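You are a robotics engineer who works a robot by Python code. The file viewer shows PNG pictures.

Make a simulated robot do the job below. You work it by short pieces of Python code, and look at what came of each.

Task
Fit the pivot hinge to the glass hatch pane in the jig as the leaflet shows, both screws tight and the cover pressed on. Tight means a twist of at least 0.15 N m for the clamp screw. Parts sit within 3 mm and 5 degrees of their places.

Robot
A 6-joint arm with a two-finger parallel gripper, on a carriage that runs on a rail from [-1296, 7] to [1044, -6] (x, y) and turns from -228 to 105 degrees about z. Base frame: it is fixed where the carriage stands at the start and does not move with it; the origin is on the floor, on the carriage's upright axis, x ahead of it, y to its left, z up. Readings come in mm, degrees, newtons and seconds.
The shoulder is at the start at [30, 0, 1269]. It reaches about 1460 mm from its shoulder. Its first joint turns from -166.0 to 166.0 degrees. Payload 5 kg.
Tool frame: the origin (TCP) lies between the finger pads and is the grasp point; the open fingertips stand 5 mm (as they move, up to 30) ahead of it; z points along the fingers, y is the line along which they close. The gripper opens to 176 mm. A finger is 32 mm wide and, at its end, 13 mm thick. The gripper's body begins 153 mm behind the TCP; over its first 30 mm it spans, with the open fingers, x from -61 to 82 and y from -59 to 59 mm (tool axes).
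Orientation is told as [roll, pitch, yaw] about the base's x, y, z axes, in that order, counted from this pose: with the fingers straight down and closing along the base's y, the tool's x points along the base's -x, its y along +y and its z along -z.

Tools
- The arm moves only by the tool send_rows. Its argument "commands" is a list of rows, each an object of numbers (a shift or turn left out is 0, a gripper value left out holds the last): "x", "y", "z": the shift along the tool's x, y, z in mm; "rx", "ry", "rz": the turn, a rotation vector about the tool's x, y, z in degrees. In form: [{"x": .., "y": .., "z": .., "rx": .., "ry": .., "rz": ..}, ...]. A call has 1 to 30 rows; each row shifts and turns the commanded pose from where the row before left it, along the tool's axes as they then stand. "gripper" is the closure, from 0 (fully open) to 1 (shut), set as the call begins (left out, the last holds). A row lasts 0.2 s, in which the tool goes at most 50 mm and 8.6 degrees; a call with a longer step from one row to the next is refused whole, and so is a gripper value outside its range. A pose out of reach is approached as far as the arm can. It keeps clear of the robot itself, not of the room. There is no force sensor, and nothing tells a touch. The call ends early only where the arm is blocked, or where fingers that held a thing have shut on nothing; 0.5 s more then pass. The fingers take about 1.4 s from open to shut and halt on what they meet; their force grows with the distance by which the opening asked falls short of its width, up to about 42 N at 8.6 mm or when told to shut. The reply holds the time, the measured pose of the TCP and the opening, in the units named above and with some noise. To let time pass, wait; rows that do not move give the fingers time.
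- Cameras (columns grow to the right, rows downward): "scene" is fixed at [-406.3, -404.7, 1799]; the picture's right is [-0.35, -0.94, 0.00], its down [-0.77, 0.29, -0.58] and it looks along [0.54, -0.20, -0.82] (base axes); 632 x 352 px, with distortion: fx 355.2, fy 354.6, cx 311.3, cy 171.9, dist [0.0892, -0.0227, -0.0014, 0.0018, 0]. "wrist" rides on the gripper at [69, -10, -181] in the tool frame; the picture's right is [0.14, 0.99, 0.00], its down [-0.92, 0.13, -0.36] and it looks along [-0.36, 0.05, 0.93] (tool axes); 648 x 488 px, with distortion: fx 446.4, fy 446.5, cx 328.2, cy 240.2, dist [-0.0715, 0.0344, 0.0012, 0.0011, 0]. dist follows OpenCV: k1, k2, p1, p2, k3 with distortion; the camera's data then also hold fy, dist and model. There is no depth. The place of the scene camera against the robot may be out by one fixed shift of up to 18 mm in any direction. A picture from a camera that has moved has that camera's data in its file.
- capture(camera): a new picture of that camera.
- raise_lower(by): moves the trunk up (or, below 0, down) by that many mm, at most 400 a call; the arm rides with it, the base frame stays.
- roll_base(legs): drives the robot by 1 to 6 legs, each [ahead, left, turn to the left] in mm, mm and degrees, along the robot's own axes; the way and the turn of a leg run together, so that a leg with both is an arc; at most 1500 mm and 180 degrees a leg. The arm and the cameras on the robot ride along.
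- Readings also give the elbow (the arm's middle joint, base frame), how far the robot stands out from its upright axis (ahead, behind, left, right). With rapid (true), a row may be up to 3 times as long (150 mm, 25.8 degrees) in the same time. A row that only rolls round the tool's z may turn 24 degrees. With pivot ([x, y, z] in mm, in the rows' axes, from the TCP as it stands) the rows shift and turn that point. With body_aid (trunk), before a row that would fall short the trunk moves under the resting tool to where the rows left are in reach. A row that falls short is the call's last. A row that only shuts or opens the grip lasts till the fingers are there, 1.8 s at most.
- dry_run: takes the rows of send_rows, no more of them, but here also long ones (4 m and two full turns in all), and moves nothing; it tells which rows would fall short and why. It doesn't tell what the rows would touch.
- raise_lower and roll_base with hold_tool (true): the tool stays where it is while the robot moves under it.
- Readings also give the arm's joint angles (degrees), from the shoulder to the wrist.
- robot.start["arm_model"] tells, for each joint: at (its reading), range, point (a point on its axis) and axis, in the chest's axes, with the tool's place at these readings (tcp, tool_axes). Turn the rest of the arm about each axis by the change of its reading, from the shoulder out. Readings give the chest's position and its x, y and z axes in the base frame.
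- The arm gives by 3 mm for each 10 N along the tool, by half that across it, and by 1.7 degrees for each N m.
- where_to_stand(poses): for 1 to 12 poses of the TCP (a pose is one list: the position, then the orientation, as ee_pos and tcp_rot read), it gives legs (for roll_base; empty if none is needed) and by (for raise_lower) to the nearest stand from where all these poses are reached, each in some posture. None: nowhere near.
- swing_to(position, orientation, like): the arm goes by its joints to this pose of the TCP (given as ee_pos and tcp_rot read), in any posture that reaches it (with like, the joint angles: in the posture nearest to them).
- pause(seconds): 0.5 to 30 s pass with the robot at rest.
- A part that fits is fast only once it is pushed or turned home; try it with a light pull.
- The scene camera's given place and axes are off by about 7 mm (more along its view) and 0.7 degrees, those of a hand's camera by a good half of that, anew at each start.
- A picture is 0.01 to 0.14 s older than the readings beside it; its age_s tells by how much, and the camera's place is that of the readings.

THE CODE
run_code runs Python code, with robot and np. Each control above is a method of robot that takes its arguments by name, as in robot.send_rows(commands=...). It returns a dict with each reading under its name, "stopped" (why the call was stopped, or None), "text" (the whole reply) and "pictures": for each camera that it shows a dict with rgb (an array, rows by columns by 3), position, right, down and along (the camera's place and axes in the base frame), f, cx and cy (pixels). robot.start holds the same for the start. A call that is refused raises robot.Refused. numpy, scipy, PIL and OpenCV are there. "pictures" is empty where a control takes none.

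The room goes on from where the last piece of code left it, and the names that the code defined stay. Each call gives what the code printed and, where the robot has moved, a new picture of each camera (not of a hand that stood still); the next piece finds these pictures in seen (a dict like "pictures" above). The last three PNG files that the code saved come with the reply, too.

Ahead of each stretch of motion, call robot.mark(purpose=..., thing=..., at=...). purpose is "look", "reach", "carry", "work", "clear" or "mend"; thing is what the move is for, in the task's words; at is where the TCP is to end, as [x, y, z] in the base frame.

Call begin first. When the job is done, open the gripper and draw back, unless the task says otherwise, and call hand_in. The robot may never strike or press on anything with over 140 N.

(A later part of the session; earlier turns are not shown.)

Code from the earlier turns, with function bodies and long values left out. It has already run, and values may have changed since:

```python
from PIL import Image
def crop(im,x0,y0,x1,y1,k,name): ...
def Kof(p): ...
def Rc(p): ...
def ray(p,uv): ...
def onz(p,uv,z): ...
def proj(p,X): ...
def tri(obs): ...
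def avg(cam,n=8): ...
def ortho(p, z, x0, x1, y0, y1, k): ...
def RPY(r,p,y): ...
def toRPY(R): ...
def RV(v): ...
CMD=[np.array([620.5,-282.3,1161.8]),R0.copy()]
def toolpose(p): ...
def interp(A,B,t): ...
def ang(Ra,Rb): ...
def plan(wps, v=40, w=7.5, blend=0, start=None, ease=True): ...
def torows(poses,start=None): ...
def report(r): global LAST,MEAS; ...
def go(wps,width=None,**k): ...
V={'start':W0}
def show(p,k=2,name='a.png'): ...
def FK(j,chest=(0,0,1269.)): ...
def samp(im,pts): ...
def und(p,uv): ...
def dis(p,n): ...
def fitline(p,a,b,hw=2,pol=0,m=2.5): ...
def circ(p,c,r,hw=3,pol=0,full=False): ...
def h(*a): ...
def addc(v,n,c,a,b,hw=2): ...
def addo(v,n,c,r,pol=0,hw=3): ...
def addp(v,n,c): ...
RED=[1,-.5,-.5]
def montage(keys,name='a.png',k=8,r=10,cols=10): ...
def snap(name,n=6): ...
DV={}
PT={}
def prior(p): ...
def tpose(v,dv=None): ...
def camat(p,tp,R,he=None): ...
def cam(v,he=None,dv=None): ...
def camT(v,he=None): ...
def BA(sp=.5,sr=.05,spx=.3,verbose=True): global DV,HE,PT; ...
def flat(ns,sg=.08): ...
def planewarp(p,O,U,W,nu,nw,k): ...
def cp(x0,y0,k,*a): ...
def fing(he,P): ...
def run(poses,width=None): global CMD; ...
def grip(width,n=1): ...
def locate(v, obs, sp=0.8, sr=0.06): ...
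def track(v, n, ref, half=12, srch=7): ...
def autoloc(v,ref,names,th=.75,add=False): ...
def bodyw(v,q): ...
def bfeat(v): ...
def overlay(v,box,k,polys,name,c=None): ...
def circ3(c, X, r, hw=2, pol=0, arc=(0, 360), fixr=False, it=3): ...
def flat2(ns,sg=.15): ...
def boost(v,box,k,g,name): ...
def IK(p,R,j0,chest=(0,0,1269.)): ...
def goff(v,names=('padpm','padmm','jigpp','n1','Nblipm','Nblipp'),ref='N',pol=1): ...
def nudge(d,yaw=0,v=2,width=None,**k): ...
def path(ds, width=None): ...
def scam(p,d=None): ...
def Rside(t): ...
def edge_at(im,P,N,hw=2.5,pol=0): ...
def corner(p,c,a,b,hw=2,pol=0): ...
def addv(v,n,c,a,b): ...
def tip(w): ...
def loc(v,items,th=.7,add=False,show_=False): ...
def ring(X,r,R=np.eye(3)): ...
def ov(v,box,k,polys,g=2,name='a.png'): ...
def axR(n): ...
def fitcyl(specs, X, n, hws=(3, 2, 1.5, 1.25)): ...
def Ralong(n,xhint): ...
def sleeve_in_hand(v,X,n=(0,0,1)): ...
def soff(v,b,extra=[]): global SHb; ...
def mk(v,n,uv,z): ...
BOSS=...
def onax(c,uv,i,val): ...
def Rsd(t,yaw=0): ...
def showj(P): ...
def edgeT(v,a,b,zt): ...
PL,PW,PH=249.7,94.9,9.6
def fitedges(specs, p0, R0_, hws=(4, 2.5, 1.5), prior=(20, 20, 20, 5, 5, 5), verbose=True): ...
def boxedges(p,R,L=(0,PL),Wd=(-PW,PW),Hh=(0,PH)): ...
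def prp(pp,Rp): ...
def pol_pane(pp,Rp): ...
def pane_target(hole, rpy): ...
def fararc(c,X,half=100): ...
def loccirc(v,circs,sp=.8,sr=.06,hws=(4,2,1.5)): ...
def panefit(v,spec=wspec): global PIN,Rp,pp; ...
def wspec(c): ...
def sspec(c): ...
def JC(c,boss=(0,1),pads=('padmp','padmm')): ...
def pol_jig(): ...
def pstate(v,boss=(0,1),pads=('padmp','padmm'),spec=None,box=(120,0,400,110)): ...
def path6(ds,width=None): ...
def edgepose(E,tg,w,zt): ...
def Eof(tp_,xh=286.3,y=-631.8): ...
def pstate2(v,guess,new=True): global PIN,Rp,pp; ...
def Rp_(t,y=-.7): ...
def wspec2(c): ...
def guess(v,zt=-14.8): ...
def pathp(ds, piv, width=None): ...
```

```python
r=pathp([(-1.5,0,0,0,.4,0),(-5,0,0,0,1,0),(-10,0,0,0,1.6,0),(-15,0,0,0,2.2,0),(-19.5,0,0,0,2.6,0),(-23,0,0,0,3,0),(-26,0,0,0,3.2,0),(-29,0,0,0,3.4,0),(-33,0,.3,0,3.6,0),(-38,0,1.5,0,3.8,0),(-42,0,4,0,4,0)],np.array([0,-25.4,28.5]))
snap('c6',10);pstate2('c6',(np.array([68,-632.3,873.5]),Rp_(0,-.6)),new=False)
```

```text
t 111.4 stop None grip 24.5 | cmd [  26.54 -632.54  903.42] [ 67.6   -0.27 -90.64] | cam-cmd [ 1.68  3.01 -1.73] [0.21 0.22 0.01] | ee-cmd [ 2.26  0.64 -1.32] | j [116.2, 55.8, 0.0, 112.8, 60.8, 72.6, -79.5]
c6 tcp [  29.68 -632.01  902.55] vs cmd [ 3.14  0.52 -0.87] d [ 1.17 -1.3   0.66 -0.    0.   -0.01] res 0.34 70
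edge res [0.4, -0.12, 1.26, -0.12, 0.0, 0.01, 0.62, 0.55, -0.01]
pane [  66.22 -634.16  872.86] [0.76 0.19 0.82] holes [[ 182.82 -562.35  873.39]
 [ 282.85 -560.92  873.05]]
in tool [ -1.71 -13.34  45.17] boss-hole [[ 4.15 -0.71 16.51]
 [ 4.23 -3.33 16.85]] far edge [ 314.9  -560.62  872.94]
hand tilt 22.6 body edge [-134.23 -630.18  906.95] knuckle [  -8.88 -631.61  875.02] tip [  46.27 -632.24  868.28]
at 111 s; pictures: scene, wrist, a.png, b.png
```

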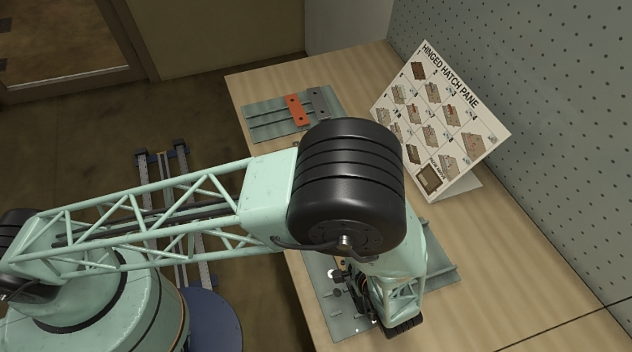

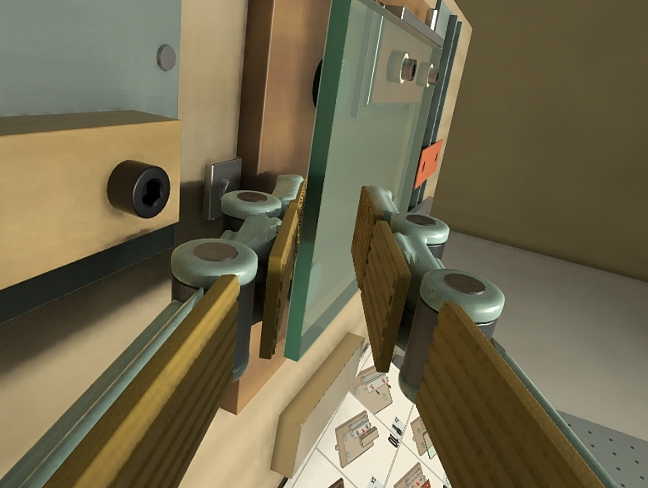

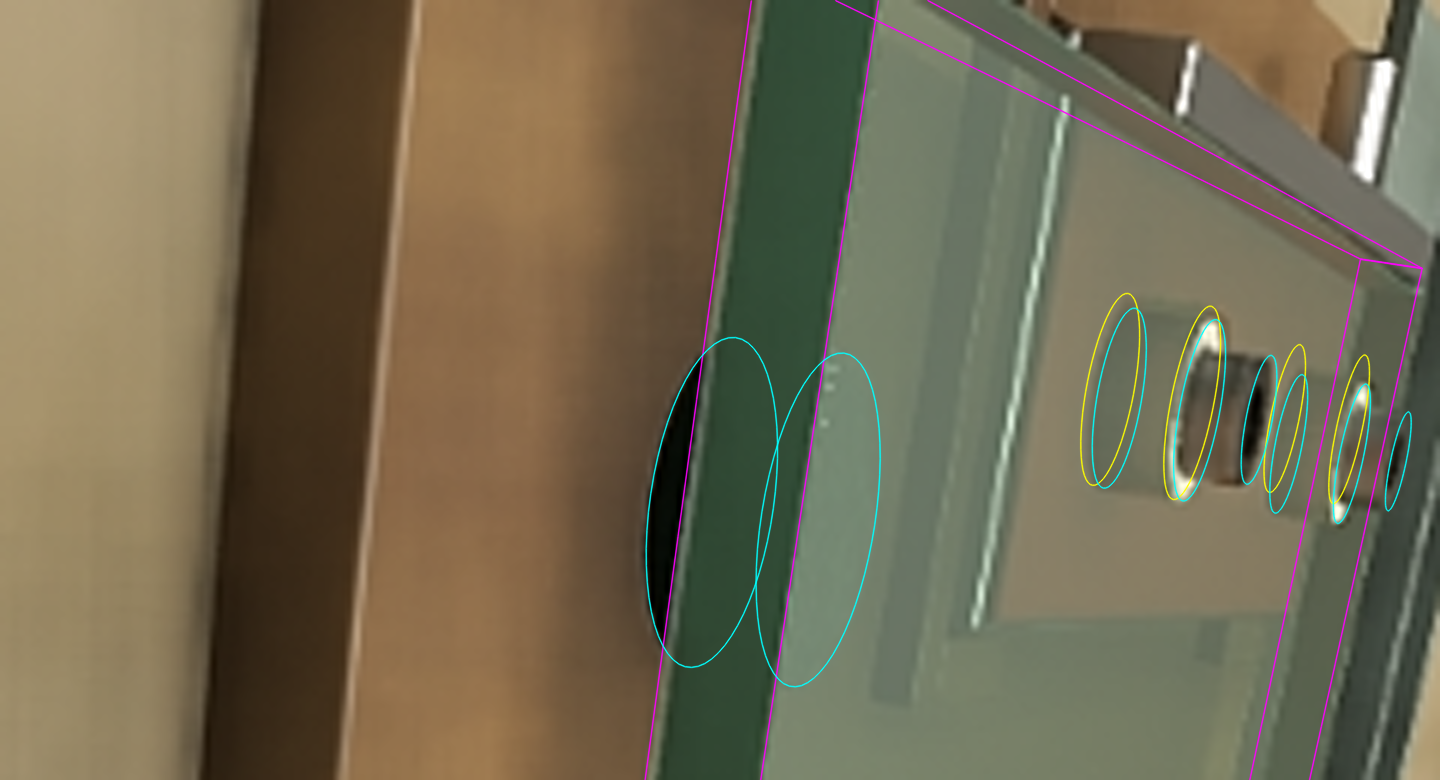

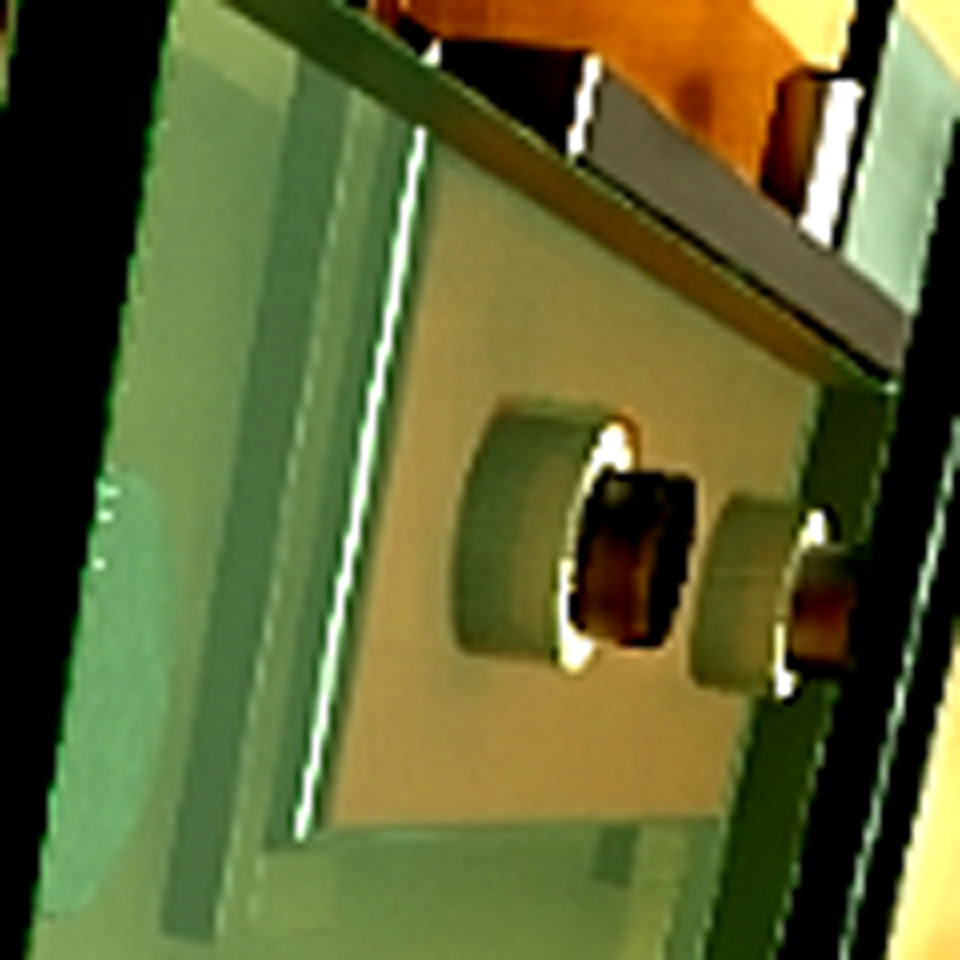

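```python
robot.mark(purpose='clear',thing='glass pane',at=[215,-610,1000])
P=plan([(CMD[0]+[-5,0,50],Rsd(32)),((215,-610,1000),RPY(0,0,-90.3))],v=30,w=7.5,blend=25)
showj(P[::3]);r=run(P)
show(snap('d1',10))
```

```text
[116.    53.43 113.29  59.84  71.27 -77.58] wrist [-277. -630. 1057.]
[107.54  39.67 119.62  56.17  53.79 -65.25] wrist [-168. -627. 1201.]
[ 91.72  30.55 122.99  42.36  34.74 -38.49] wrist [  12. -619. 1289.]
[ 75.27  28.03 120.07   4.89  31.32  10.87] wrist [ 191. -611. 1331.]
t 114.0 stop None grip 24.5 | cmd [ 215. -610. 1000.] [  0.    0.  -90.3] | cam-cmd [ 1.48  2.8  -2.04] [-0.    0.3  -0.26] | ee-cmd [ 0.8  1.2 -1.5] | j [72.8, 28.2, 0.0, 119.4, -0.6, 32.5, 18.1]
at 114 s; pictures: scene, wrist, a.png
```

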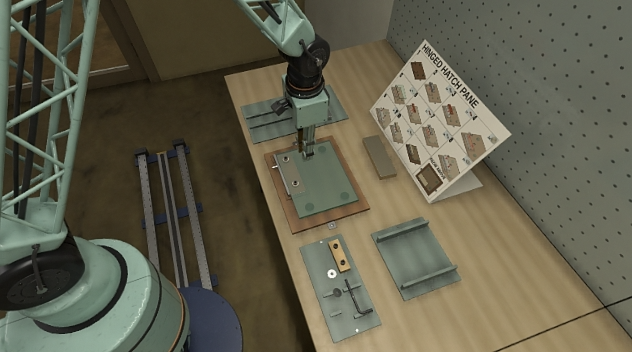

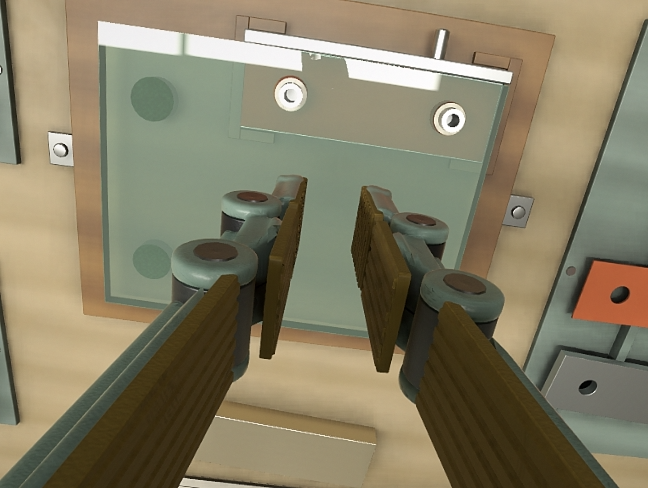

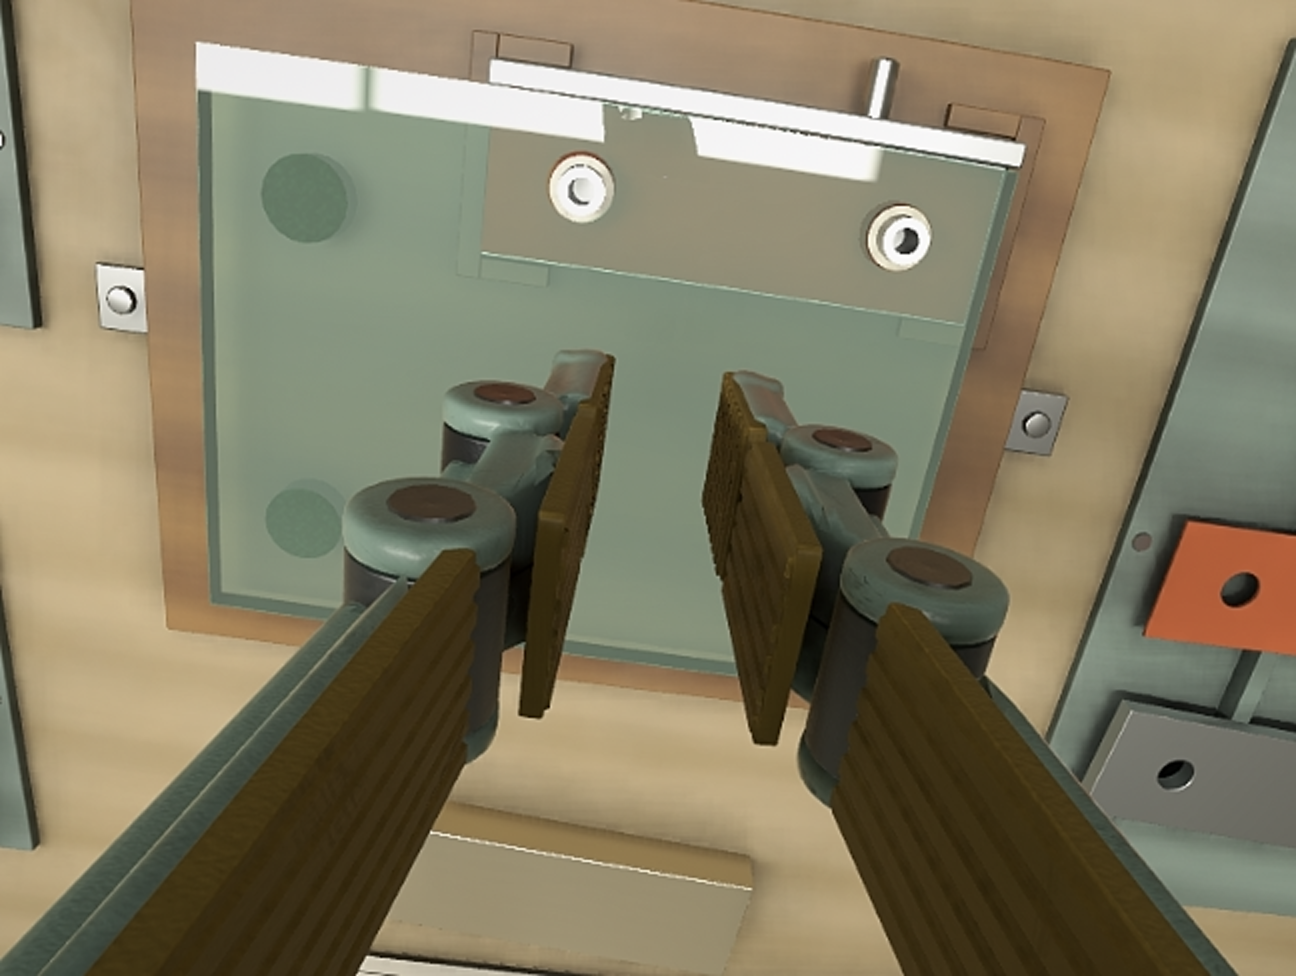

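```python
JL=[('jigmp','a4'),('n1','a4'),('tabL','a4'),('tabR','a4'),('n5','a4'),('n6','a4'),('jigpp','N'),('jigmm','U'),('g2hm','B'),('trays','B'),('jigpm','B')]
loc('d1',JL,th=.6)
c=cam('d1');BOSS=np.array([circ3(c,BOSS[0]-[1.5,0,0],4.1,hw=3,pol=1)[0],circ3(c,BOSS[1]-[1.5,0,0],4.1,hw=3,pol=1)[0]]);print(BOSS)
print('pane corners',[onz(c,u,883.3).round(1).tolist() for u in h((195,42),(211,603))])
gc=(PT['g2hm']+PT['g2hp'])/2;print(gc)
robot.mark(purpose='reach',thing='second gasket',at=[501,-674,875])
Rg=RPY(0,0,-90.3)
r=go([((gc[0]-.3,gc[1]-.3,935),Rg),((gc[0]-.3,gc[1]-.3,875.3),Rg)],width=173,v=30,blend=30)
snap('d2',8);G2L=[('g2hm','M'),('g2hp','M'),('g2mm','M'),('g2pm','M'),('trays','L'),('jigpm','L')];loc('d2',G2L);show(V['d2'])
```

```text
['n1', 'tabL', 'tabR', 'jigpp', 'jigmm', 'g2hm', 'trays'] d1 tcp [ 215.77 -607.53  999.22] vs cmd [ 0.77  2.47 -0.78] res [0.64 0.65 0.33 0.09 1.13 0.41 0.39]
[[ 185.67 -562.82  889.9 ]
 [ 285.79 -563.83  889.9 ]]
pane corners [[66.7, -534.9, 883.3], [64.1, -724.9, 883.3]]
[ 500.61 -674.14  869.44]
t 117.2 stop None grip 172.3 | cmd [ 500.31 -674.44  875.3 ] [  0.    0.  -90.3] | cam-cmd [-0.38 -1.71 -2.39] [ 0.21  0.26 -0.41] | ee-cmd [ 0.19 -1.26 -1.7 ] | j [55.1, 47.6, 0.0, 96.1, -0.1, 36.6, 35.5]
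['g2mm', 'g2pm'] d2 tcp [ 500.1  -674.62  872.94] vs cmd [-0.21 -0.18 -2.36] res [0.17 0.26]
at 117 s; pictures: scene, wrist, a.png
```

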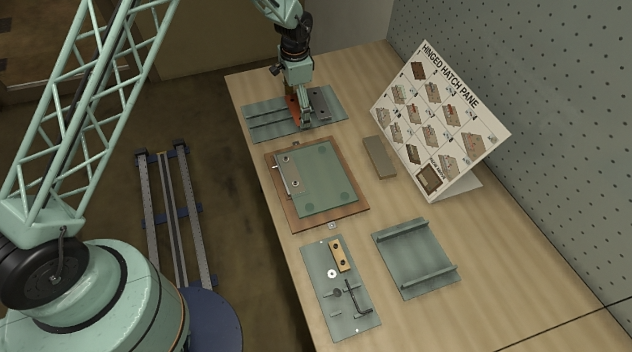

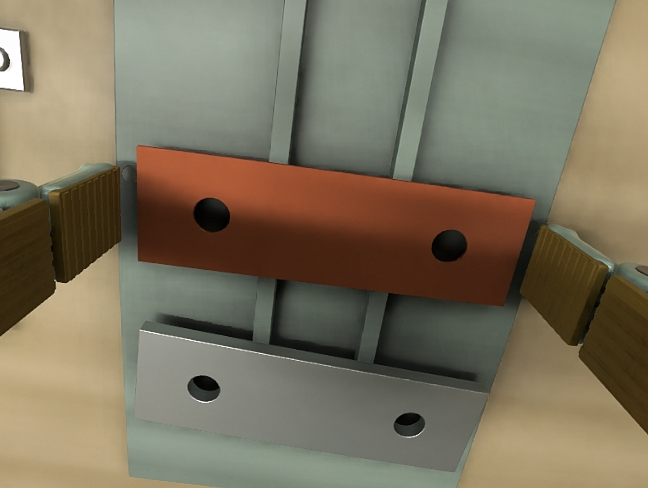

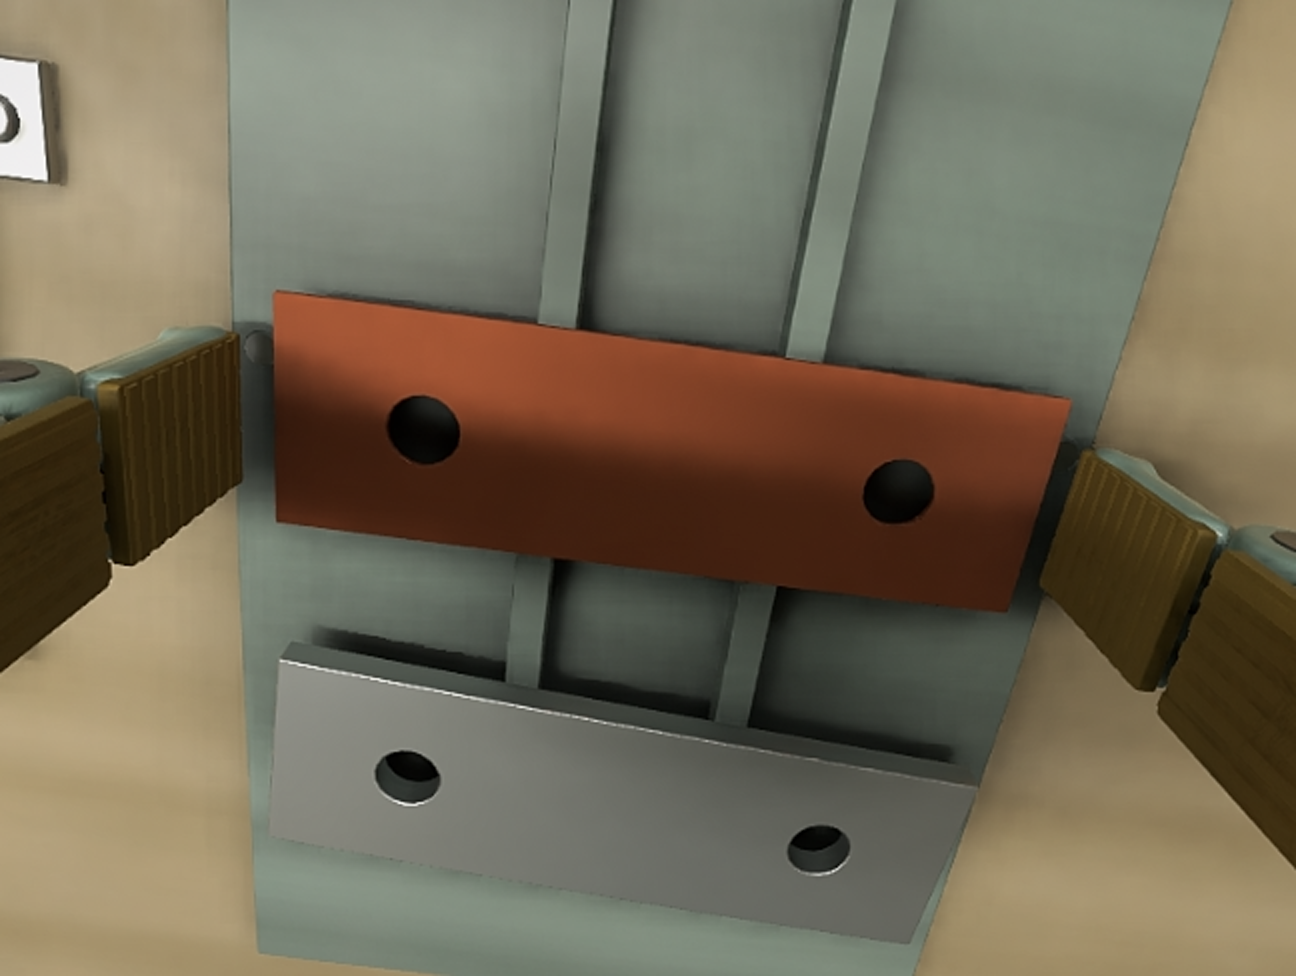

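```python
r=path([(.2,0,1.2),(.2,0,1.4),(.2,0,1.4)],width=156)
snap('d3',8)
c=cam('d2');CP=np.array([circ3(c,onz(c,u,875.7),7.4,hw=2.5,pol=1,arc=(0,180))[0] for u in h((408,778),(818,850))]);print(CP,circ3(c,CP[0],7.4,pol=1),np.linalg.norm(CP[0]-CP[1]))
mk('d2','cp1',h((279,660))[0],875.7);mk('d2','cp2',h((977,789))[0],875.7);mk('d2','cph1',h((408,778))[0],875.7);mk('d2','cph2',h((818,850))[0],875.7);mk('d2','tabc',h((50,181))[0],855.5)
loc('d3',[(n,'d2') for n in['cp1','cp2','cph1','cph2','tabc']]);p,R=tpose('d3')
GH=[R.T@(circ3(cam('d3'),PT[n],7.4,hw=4,pol=RED)[0]-p) for n in['g2hm','g2hp']];print(GH);show(V['d3'])
```

```text
t 117.9 stop None grip 162.3 | cmd [ 500.51 -674.44  876.7 ] [  0.    0.  -90.3] | cam-cmd [-1.02  1.57 -3.37] [ 0.2   0.2  -0.35] | ee-cmd [ 0.59 -0.06 -1.9 ] | j [55.1, 47.5, 0.0, 96.2, -0.1, 36.6, 35.6]
[[ 451.57 -757.26  875.7 ]
 [ 550.88 -765.64  875.7 ]] (array([ 451.57, -757.13,  875.7 ]), 7.54, 0.067, 90) 99.66142178333476
['cp1', 'cp2', 'cph1', 'cph2', 'tabc'] d3 tcp [ 500.47 -673.8   873.8 ] vs cmd [-0.04  0.64 -2.9 ] res [0.13 0.11 0.12 0.03 0.07]
[array([ -0.66, -49.89,   4.55]), array([ 0.05, 49.53,  4.18])]
at 118 s; pictures: scene, wrist, a.png
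```

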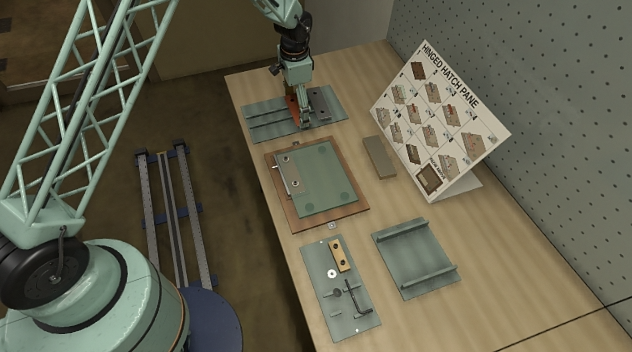

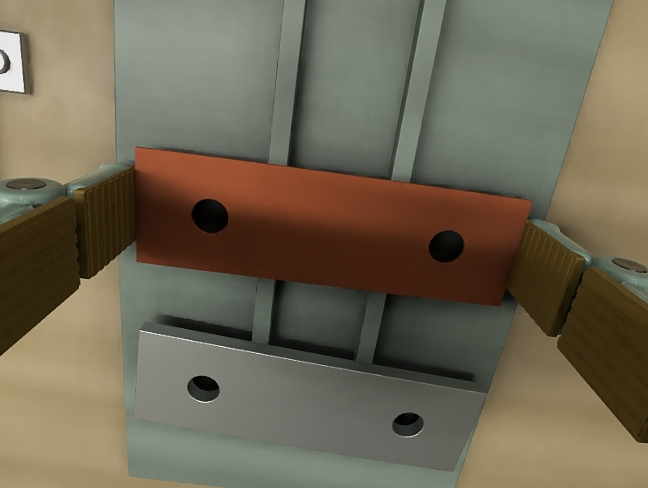

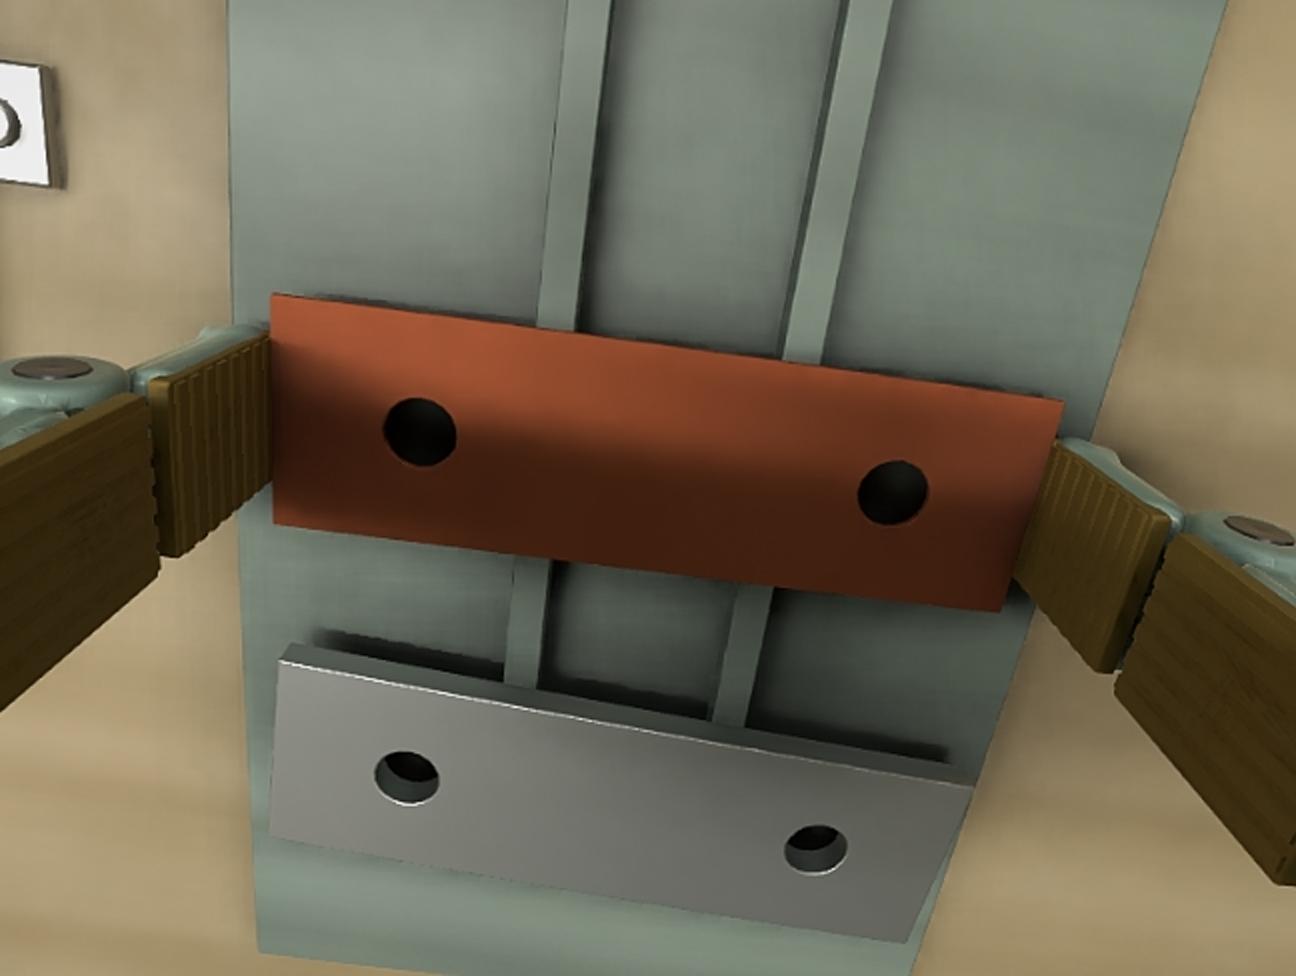

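```python
def yawof(d): return np.degrees(np.arctan2(d[1],d[0]))
def plate_target(GH,thick,gap):
    Rg=RPY(0,0,-90);Rg=RV([0,0,yawof(BOSS[1]-BOSS[0])-yawof(Rg@(GH[1]-GH[0]))])@Rg
    return BOSS.mean(0)-Rg@np.mean(GH,0)+[0,0,thick+gap],Rg
t,Rg=plate_target(GH,2,2.8);Rg=RV([0,0,.2])@Rg;print(t,toRPY(Rg))
robot.mark(purpose='carry',thing='second gasket',at=[236,-563,893])
P=plan([((500.5,-674,935),CMD[1]),((t[0],t[1],935),Rg),(t+[0,0,5],Rg)],v=32,blend=25)+[[t+[0,0,z],Rg] for z in(3,1.8,1,.4,0,0)]
r=run(P)
def poff(v,thick=2,pol=RED,arc=(0,360),new=True,r_=7.4):
    global BOSS,GH
    if new: snap(v,12)
    loc(v,JL,th=.65);p,R=tpose(v);H=[];B=[]
    for i,(g,b) in enumerate(zip(GH,BOSS)):
        a=circ3(camT(v),g,r_,pol=pol,arc=arc,fixr=arc!=(0,360));GH[i]=a[0];H.append(p+R@(a[0]+[0,0,thick]));bb=circ3(cam(v),b,4.1,pol=0,fixr=True,hw=2);B.append(bb[0])
        print('in hand',a,'boss-hole',b-H[-1],'seen boss',bb[0]-b,bb[2:])
    H=np.array(H);B=np.array(B);print('need',(B-H).mean(0),'yaw %.2f'%(yawof(B[1]-B[0])-yawof(H[1]-H[0])),'spacing',np.linalg.norm(H[1]-H[0]).round(2),np.linalg.norm(B[1]-B[0]).round(2))
    ims=[]
    for b,hh in zip(B,H):
        u=proj(cam(v),hh)[0].astype(int);ims.append(ov(v,(u[0]-28,u[1]-28,u[0]+28,u[1]+28),9,[(ring(b,4.1),(0,255,255)),(ring(hh,r_),(255,0,255))],g=2,name=None))
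    Image.fromarray(np.hstack(ims)).save('a.png')
poff('d4')
```

```text
[ 235.91 -563.02  899.07] [  0.     0.   -90.78]
t 121.7 stop None grip 162.3 | cmd [ 235.91 -563.02  899.07] [  0.     0.   -90.78] | cam-cmd [ 1.79  1.24 -1.37] [0.23 0.23 0.14] | ee-cmd [ 1.29  0.62 -0.07] | j [69.6, 34.7, 0.0, 126.5, -0.4, 19.1, 21.3]
['n1', 'tabR', 'n5', 'n6', 'jigpp'] d4 tcp [ 237.7  -561.94  898.63] vs cmd [ 1.79  1.08 -0.43] res [0.53 0.1  0.36 0.36 0.34]
in hand (array([ -0.73, -49.91,   4.55]), 7.52, 0.053, 90) boss-hole [-2.1  -0.77 -2.34] seen boss [ 0.   -0.15  0.  ] (0.054, 86)
in hand (array([-0.03, 49.57,  4.18]), 7.43, 0.057, 90) boss-hole [-1.46 -1.29 -2.39] seen boss [-0.13 -0.38  0.  ] (0.057, 84)
need [-1.84 -1.29 -2.37] yaw -0.43 spacing 99.48 99.98
at 122 s; pictures: scene, wrist, a.png
```

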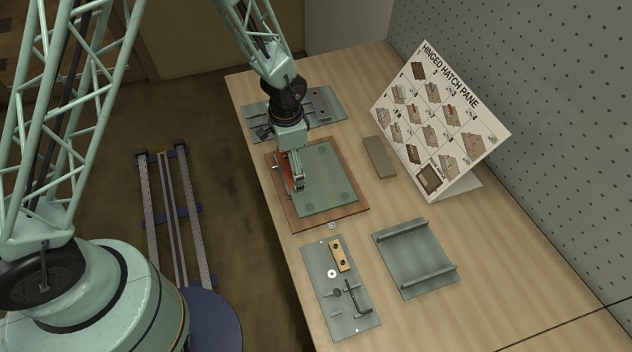

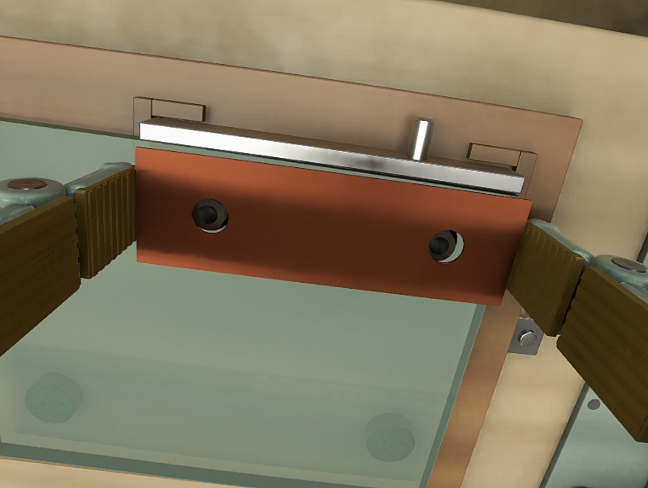

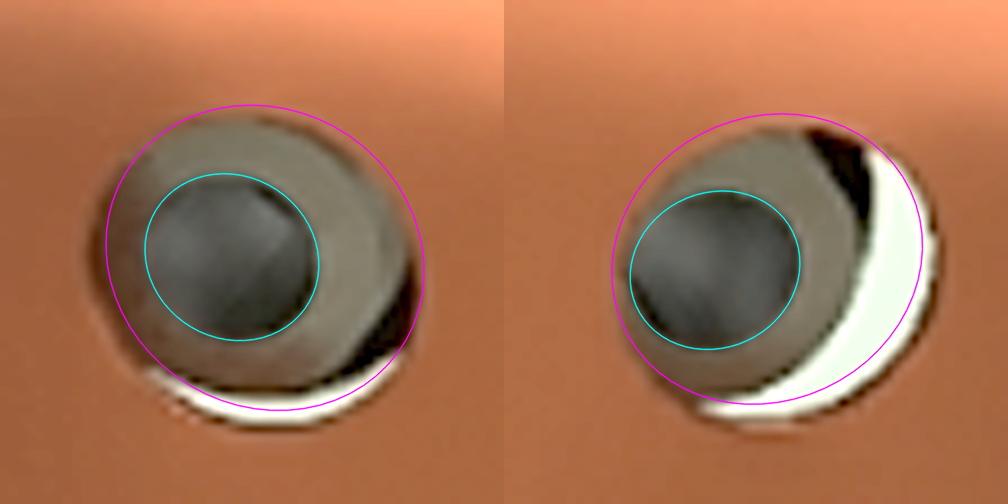

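```python
cT=camT('d4')['position'];GH=[cT+(g-cT)*99.85/99.48 for g in GH];BOSS[:,2]=890.1;BOSS[:,1]-=.2
r=path([(-.6,-.35,-.2,-.1),(-1.2,-.7,-.5,-.25),(-1.5,-.9,-.8,-.3),(-1.5,-.9,-1,-.3)])
poff('d5')
```

```text
t 122.8 stop None grip 162.3 | cmd [ 234.41 -563.92  898.07] [  0.     0.   -91.08] | cam-cmd [ 1.41  2.47 -1.21] [ 0.26  0.28 -0.01] | ee-cmd [ 3.09  1.72 -2.57] | j [69.8, 34.9, 0.0, 126.5, -0.4, 18.9, 21.7]
['n1', 'tabR', 'n5', 'n6', 'jigpp'] d5 tcp [ 236.51 -562.71  896.48] vs cmd [ 2.09  1.21 -1.58] res [0.64 0.26 0.25 0.38 0.34]
in hand (array([ -0.95, -50.06,   5.2 ]), 7.53, 0.055, 90) boss-hole [-0.73 -0.42  0.62] seen boss [0.12 0.05 0.  ] (0.05, 90)
in hand (array([-0.31, 49.79,  4.82]), 7.52, 0.057, 90) boss-hole [-0.46 -0.03  0.65] seen boss [-0.15 -0.13  0.  ] (0.056, 84)
need [-0.61 -0.26  0.63] yaw 0.12 spacing 99.85 99.85
at 123 s; pictures: scene, wrist, a.png
```

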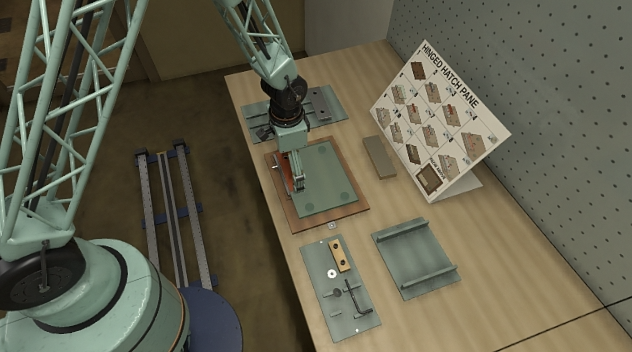

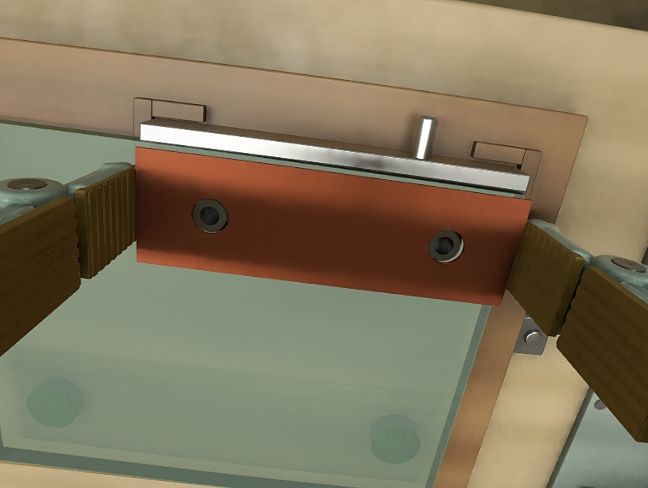

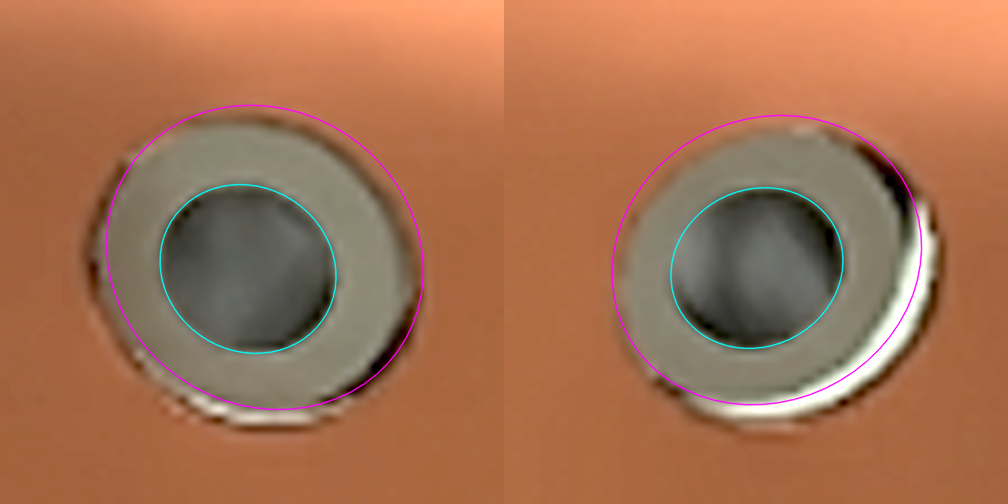

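```python
r=path([(-.4,-.2,0,.05),(-.5,-.2,-1,.1),(-.4,-.2,-2.2,.1),(-.2,-.1,-3.2,.1)])
poff('d6')
```

```text
t 123.6 stop None grip 162.3 | cmd [ 234.21 -564.02  894.87] [  0.     0.   -90.98] | cam-cmd [2.38 1.19 0.3 ] [ 0.17  0.17 -0.17] | ee-cmd [1.09 1.52 0.83] | j [69.9, 35.0, 0.0, 126.6, -0.5, 18.6, 21.7]
['n1', 'tabR', 'n5', 'n6', 'jigpp'] d6 tcp [ 235.32 -562.23  895.2 ] vs cmd [1.1  1.8  0.33] res [0.4  0.04 0.2  0.36 0.17]
in hand (array([ -0.97, -49.99,   5.2 ]), 7.52, 0.05, 90) boss-hole [ 0.38 -0.88  1.98] seen boss [0.09 0.1  0.  ] (0.05, 90)
in hand (array([-0.37, 49.83,  4.82]), 7.57, 0.052, 90) boss-hole [ 0.68 -0.42  1.85] seen boss [-0.24 -0.09  0.  ] (0.052, 90)
need [ 0.45 -0.65  1.91] yaw 0.16 spacing 99.83 99.79
at 124 s; pictures: scene, wrist, a.png
```

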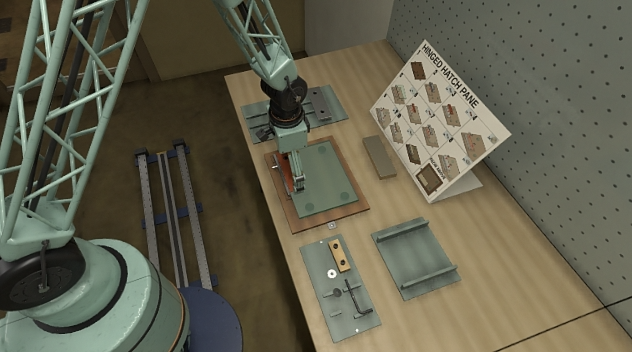

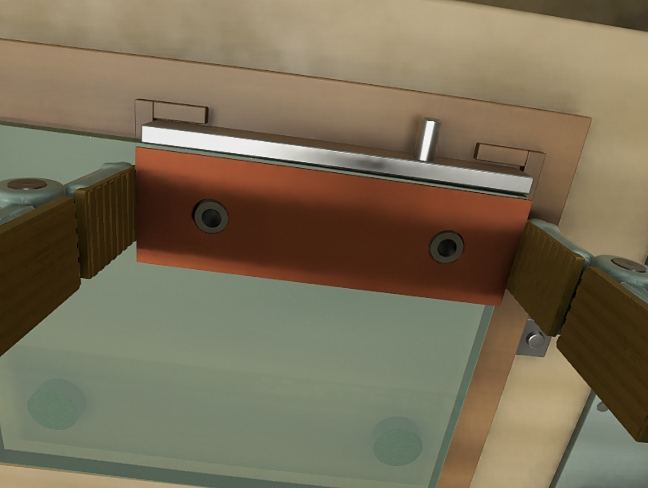

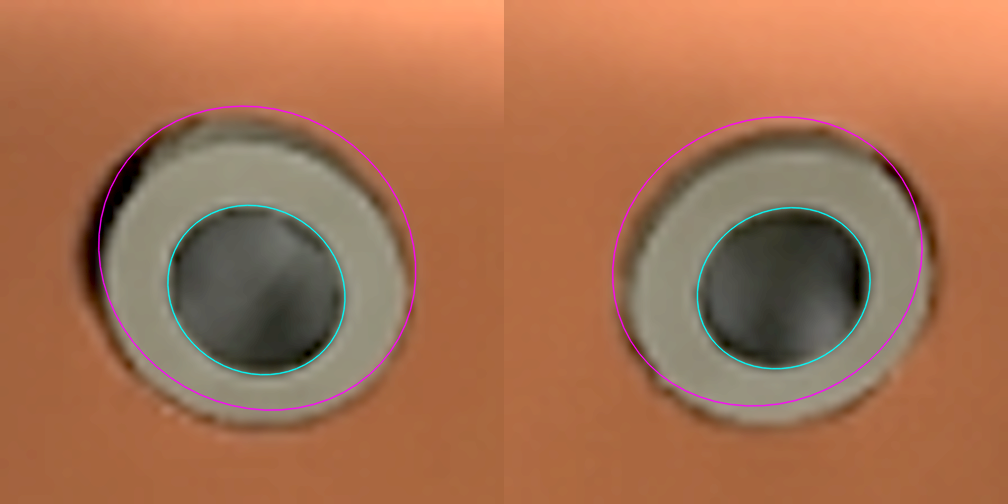

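```python
r=path([(.4,-.4,-.8,.05),(.5,-.5,-1.6,.1)])
robot.mark(purpose='clear',thing='second gasket',at=[235,-564,915])
r=path([(0,0,0),(0,0,0),(0,0,1),(0,0,7),(0,0,20)],width=174)
snap('d7',10);loc('d7',JL,th=.65);show(V['d7'],name='b.png')
c=cam('d7');BOSS=np.array([circ3(c,b,4.1,pol=1)[0] for b in BOSS]);print(BOSS)
print('plate',np.linalg.norm(PT['cp1']-PT['cp2']),[onz(cam('d2'),u,875.7) for u in h((279,660),(977,789),(908,945),(270,837))])
pc=CP.mean(0);Rg=RPY(0,0,-90+yawof(CP[1]-CP[0])+.3)
robot.mark(purpose='reach',thing='clamp plate',at=[501,-761,877])
r=go([(CMD[0]+[0,0,25],CMD[1]),((pc[0],pc[1],938),Rg),((pc[0],pc[1],879),Rg)],v=32,blend=28)
snap('d8',8);loc('d8',[(n,'d2') for n in['cp1','cp2','cph1','cph2','tabc']],th=.6);show(V['d8'])
```

```text
t 124.1 stop None grip 162.3 | cmd [ 234.71 -564.52  893.27] [  0.     0.   -90.88] | cam-cmd [ 2.52  0.59 -0.29] [ 0.24  0.24 -0.38] | ee-cmd [2.39 0.62 1.33] | j [69.8, 35.3, 0.0, 126.4, -0.5, 18.7, 21.7]
t 125.7 stop None grip 173.8 | cmd [ 234.71 -564.52  913.27] [  0.     0.   -90.88] | cam-cmd [ 2.7  -0.11  1.61] [ 0.17  0.15 -0.15] | ee-cmd [3.59 0.92 0.63] | j [69.7, 33.4, 0.0, 126.0, -0.3, 20.8, 21.4]
['n1', 'tabR', 'n5', 'n6', 'jigpp'] d7 tcp [ 237.48 -564.08  914.11] vs cmd [2.77 0.44 0.84] res [0.51 0.09 0.29 0.39 0.25]
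[[ 185.94 -562.97  890.1 ]
 [ 285.72 -564.13  890.1 ]]
plate 162.58978246150764 [array([ 422.41, -729.21,  875.7 ]), array([ 584.39, -743.24,  875.7 ]), array([ 580.26, -794.23,  875.7 ]), array([ 418.58, -780.35,  875.7 ])]
t 129.2 stop None grip 173.8 | cmd [ 501.22 -761.45  879.  ] [  0.     0.   -94.52] | cam-cmd [ 0.45  0.29 -1.2 ] [ 0.32  0.34 -0.11] | ee-cmd [ 0.78 -1.95 -0.6 ] | j [58.2, 52.0, 0.0, 84.1, -0.1, 44.2, 36.5]
['cp1', 'cp2'] d8 tcp [ 501.07 -761.12  876.75] vs cmd [-0.15  0.32 -2.25] res [0.4  0.31]
at 129 s; pictures: scene, wrist, b.png, a.png
```

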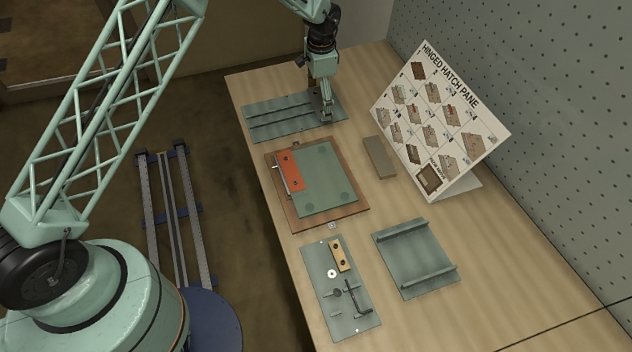

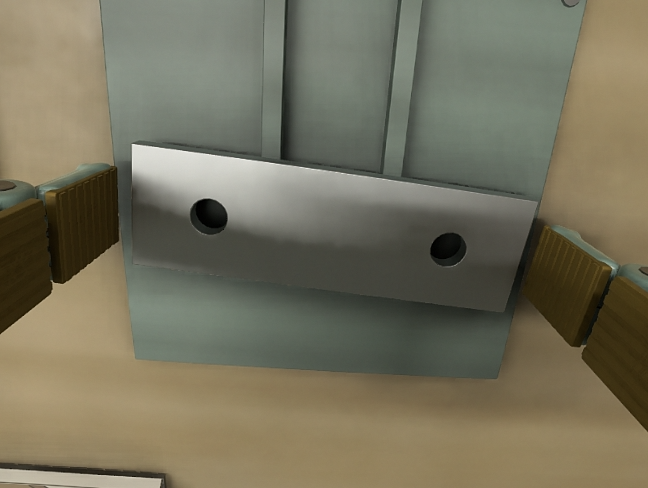

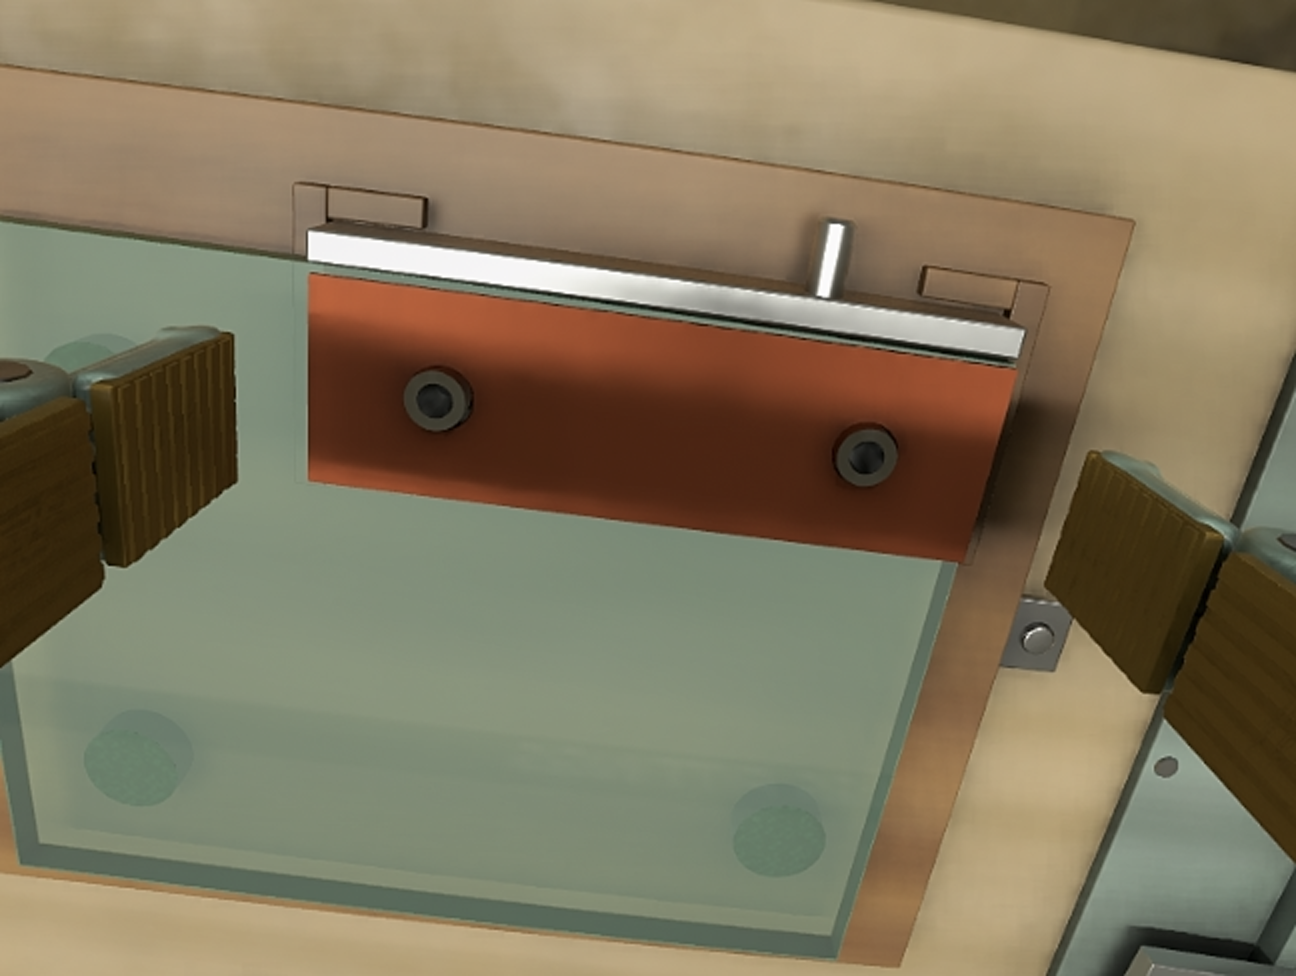

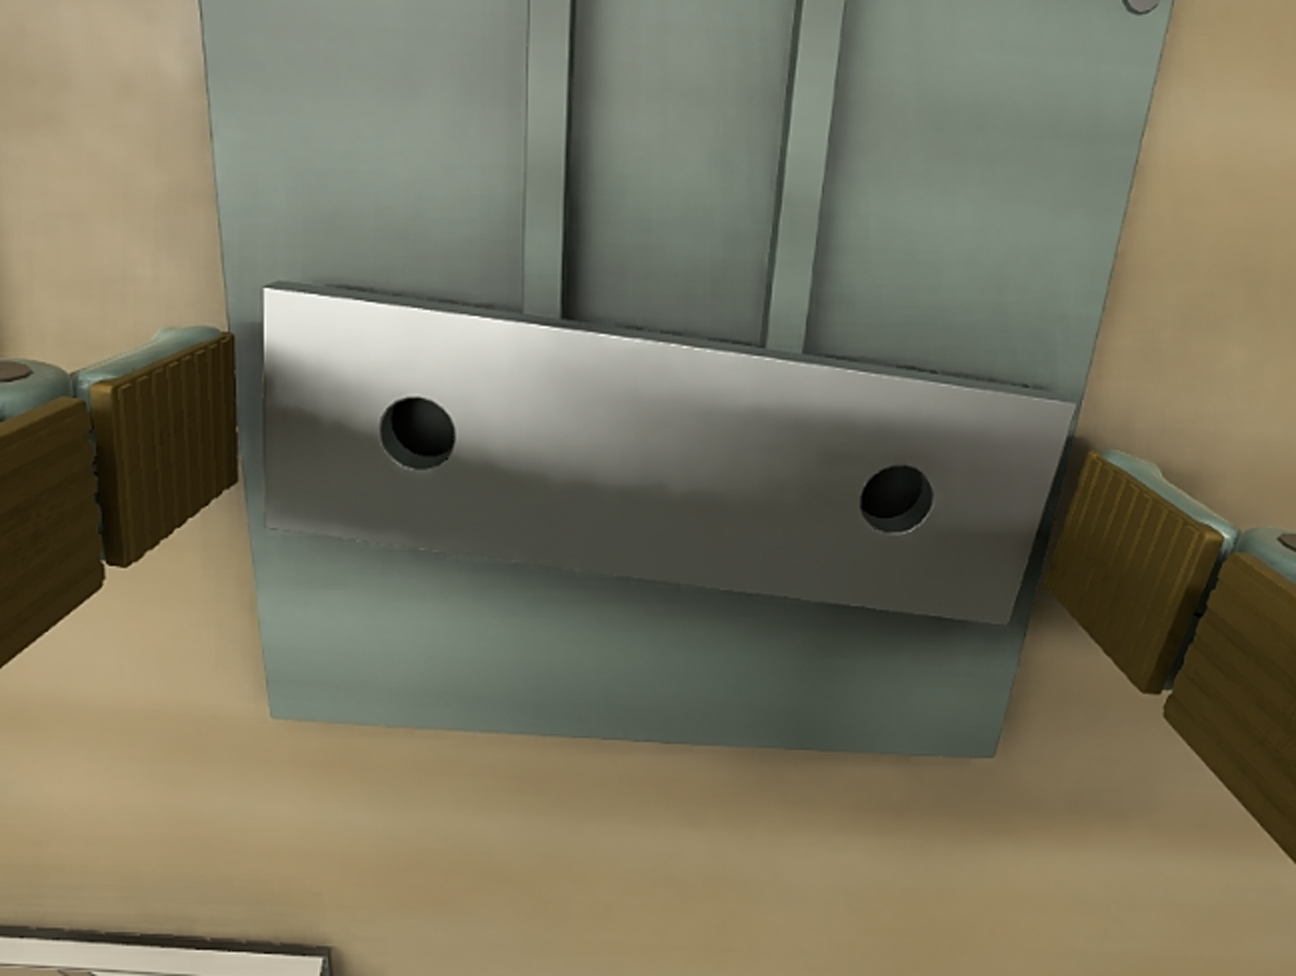

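```python
r=grip(153,2)
snap('d9',10);c=camT('d9');GH=[]
for u in h((418,433),(896,499)):
    a=circ3(c,onz(c,u,1.2),7.5,hw=3,pol=1);GH.append(a[0]);print(a)
k=99.85/np.linalg.norm(GH[1]-GH[0]);GH=[cT+(g-cT)*k for g in GH];print(GH)
for th in(5,6,7,8): print(th,[circ3(c,g+[0,0,th],7.5,hw=2.5,pol=1,arc=(120,240),fixr=True)[0]-g for g in GH])
Image.fromarray(np.hstack([boost('d9',(180,188,238,246),9,2,None),boost('d9',(420,220,478,278),9,2,None)])).save('a.png')
```

```text
t 130.1 stop None grip 164.2 | cmd [ 501.22 -761.45  879.  ] [  0.     0.   -94.52] | cam-cmd [-0.59  0.49 -0.94] [ 0.19  0.14 -0.24] | ee-cmd [ 0.78 -1.95 -0.2 ] | j [58.3, 51.9, 0.0, 84.2, 0.0, 44.1, 36.4]
(array([  0.15, -49.61,   1.2 ]), 7.59, 0.052, 90)
(array([-0.14, 49.44,  1.2 ]), 7.54, 0.057, 90)
[array([ -0.35, -49.93,   2.57]), array([-0.64, 49.92,  2.57])]
5 [array([0.91, 0.6 , 5.  ]), array([ 0.96, -0.88,  5.  ])]
6 [array([0.51, 0.38, 6.  ]), array([ 0.58, -0.51,  6.  ])]
7 [array([0.11, 0.16, 7.  ]), array([ 0.18, -0.15,  7.  ])]
8 [array([-0.29, -0.07,  8.  ]), array([-0.22,  0.2 ,  8.  ])]
at 130 s; pictures: scene, wrist, a.png
```

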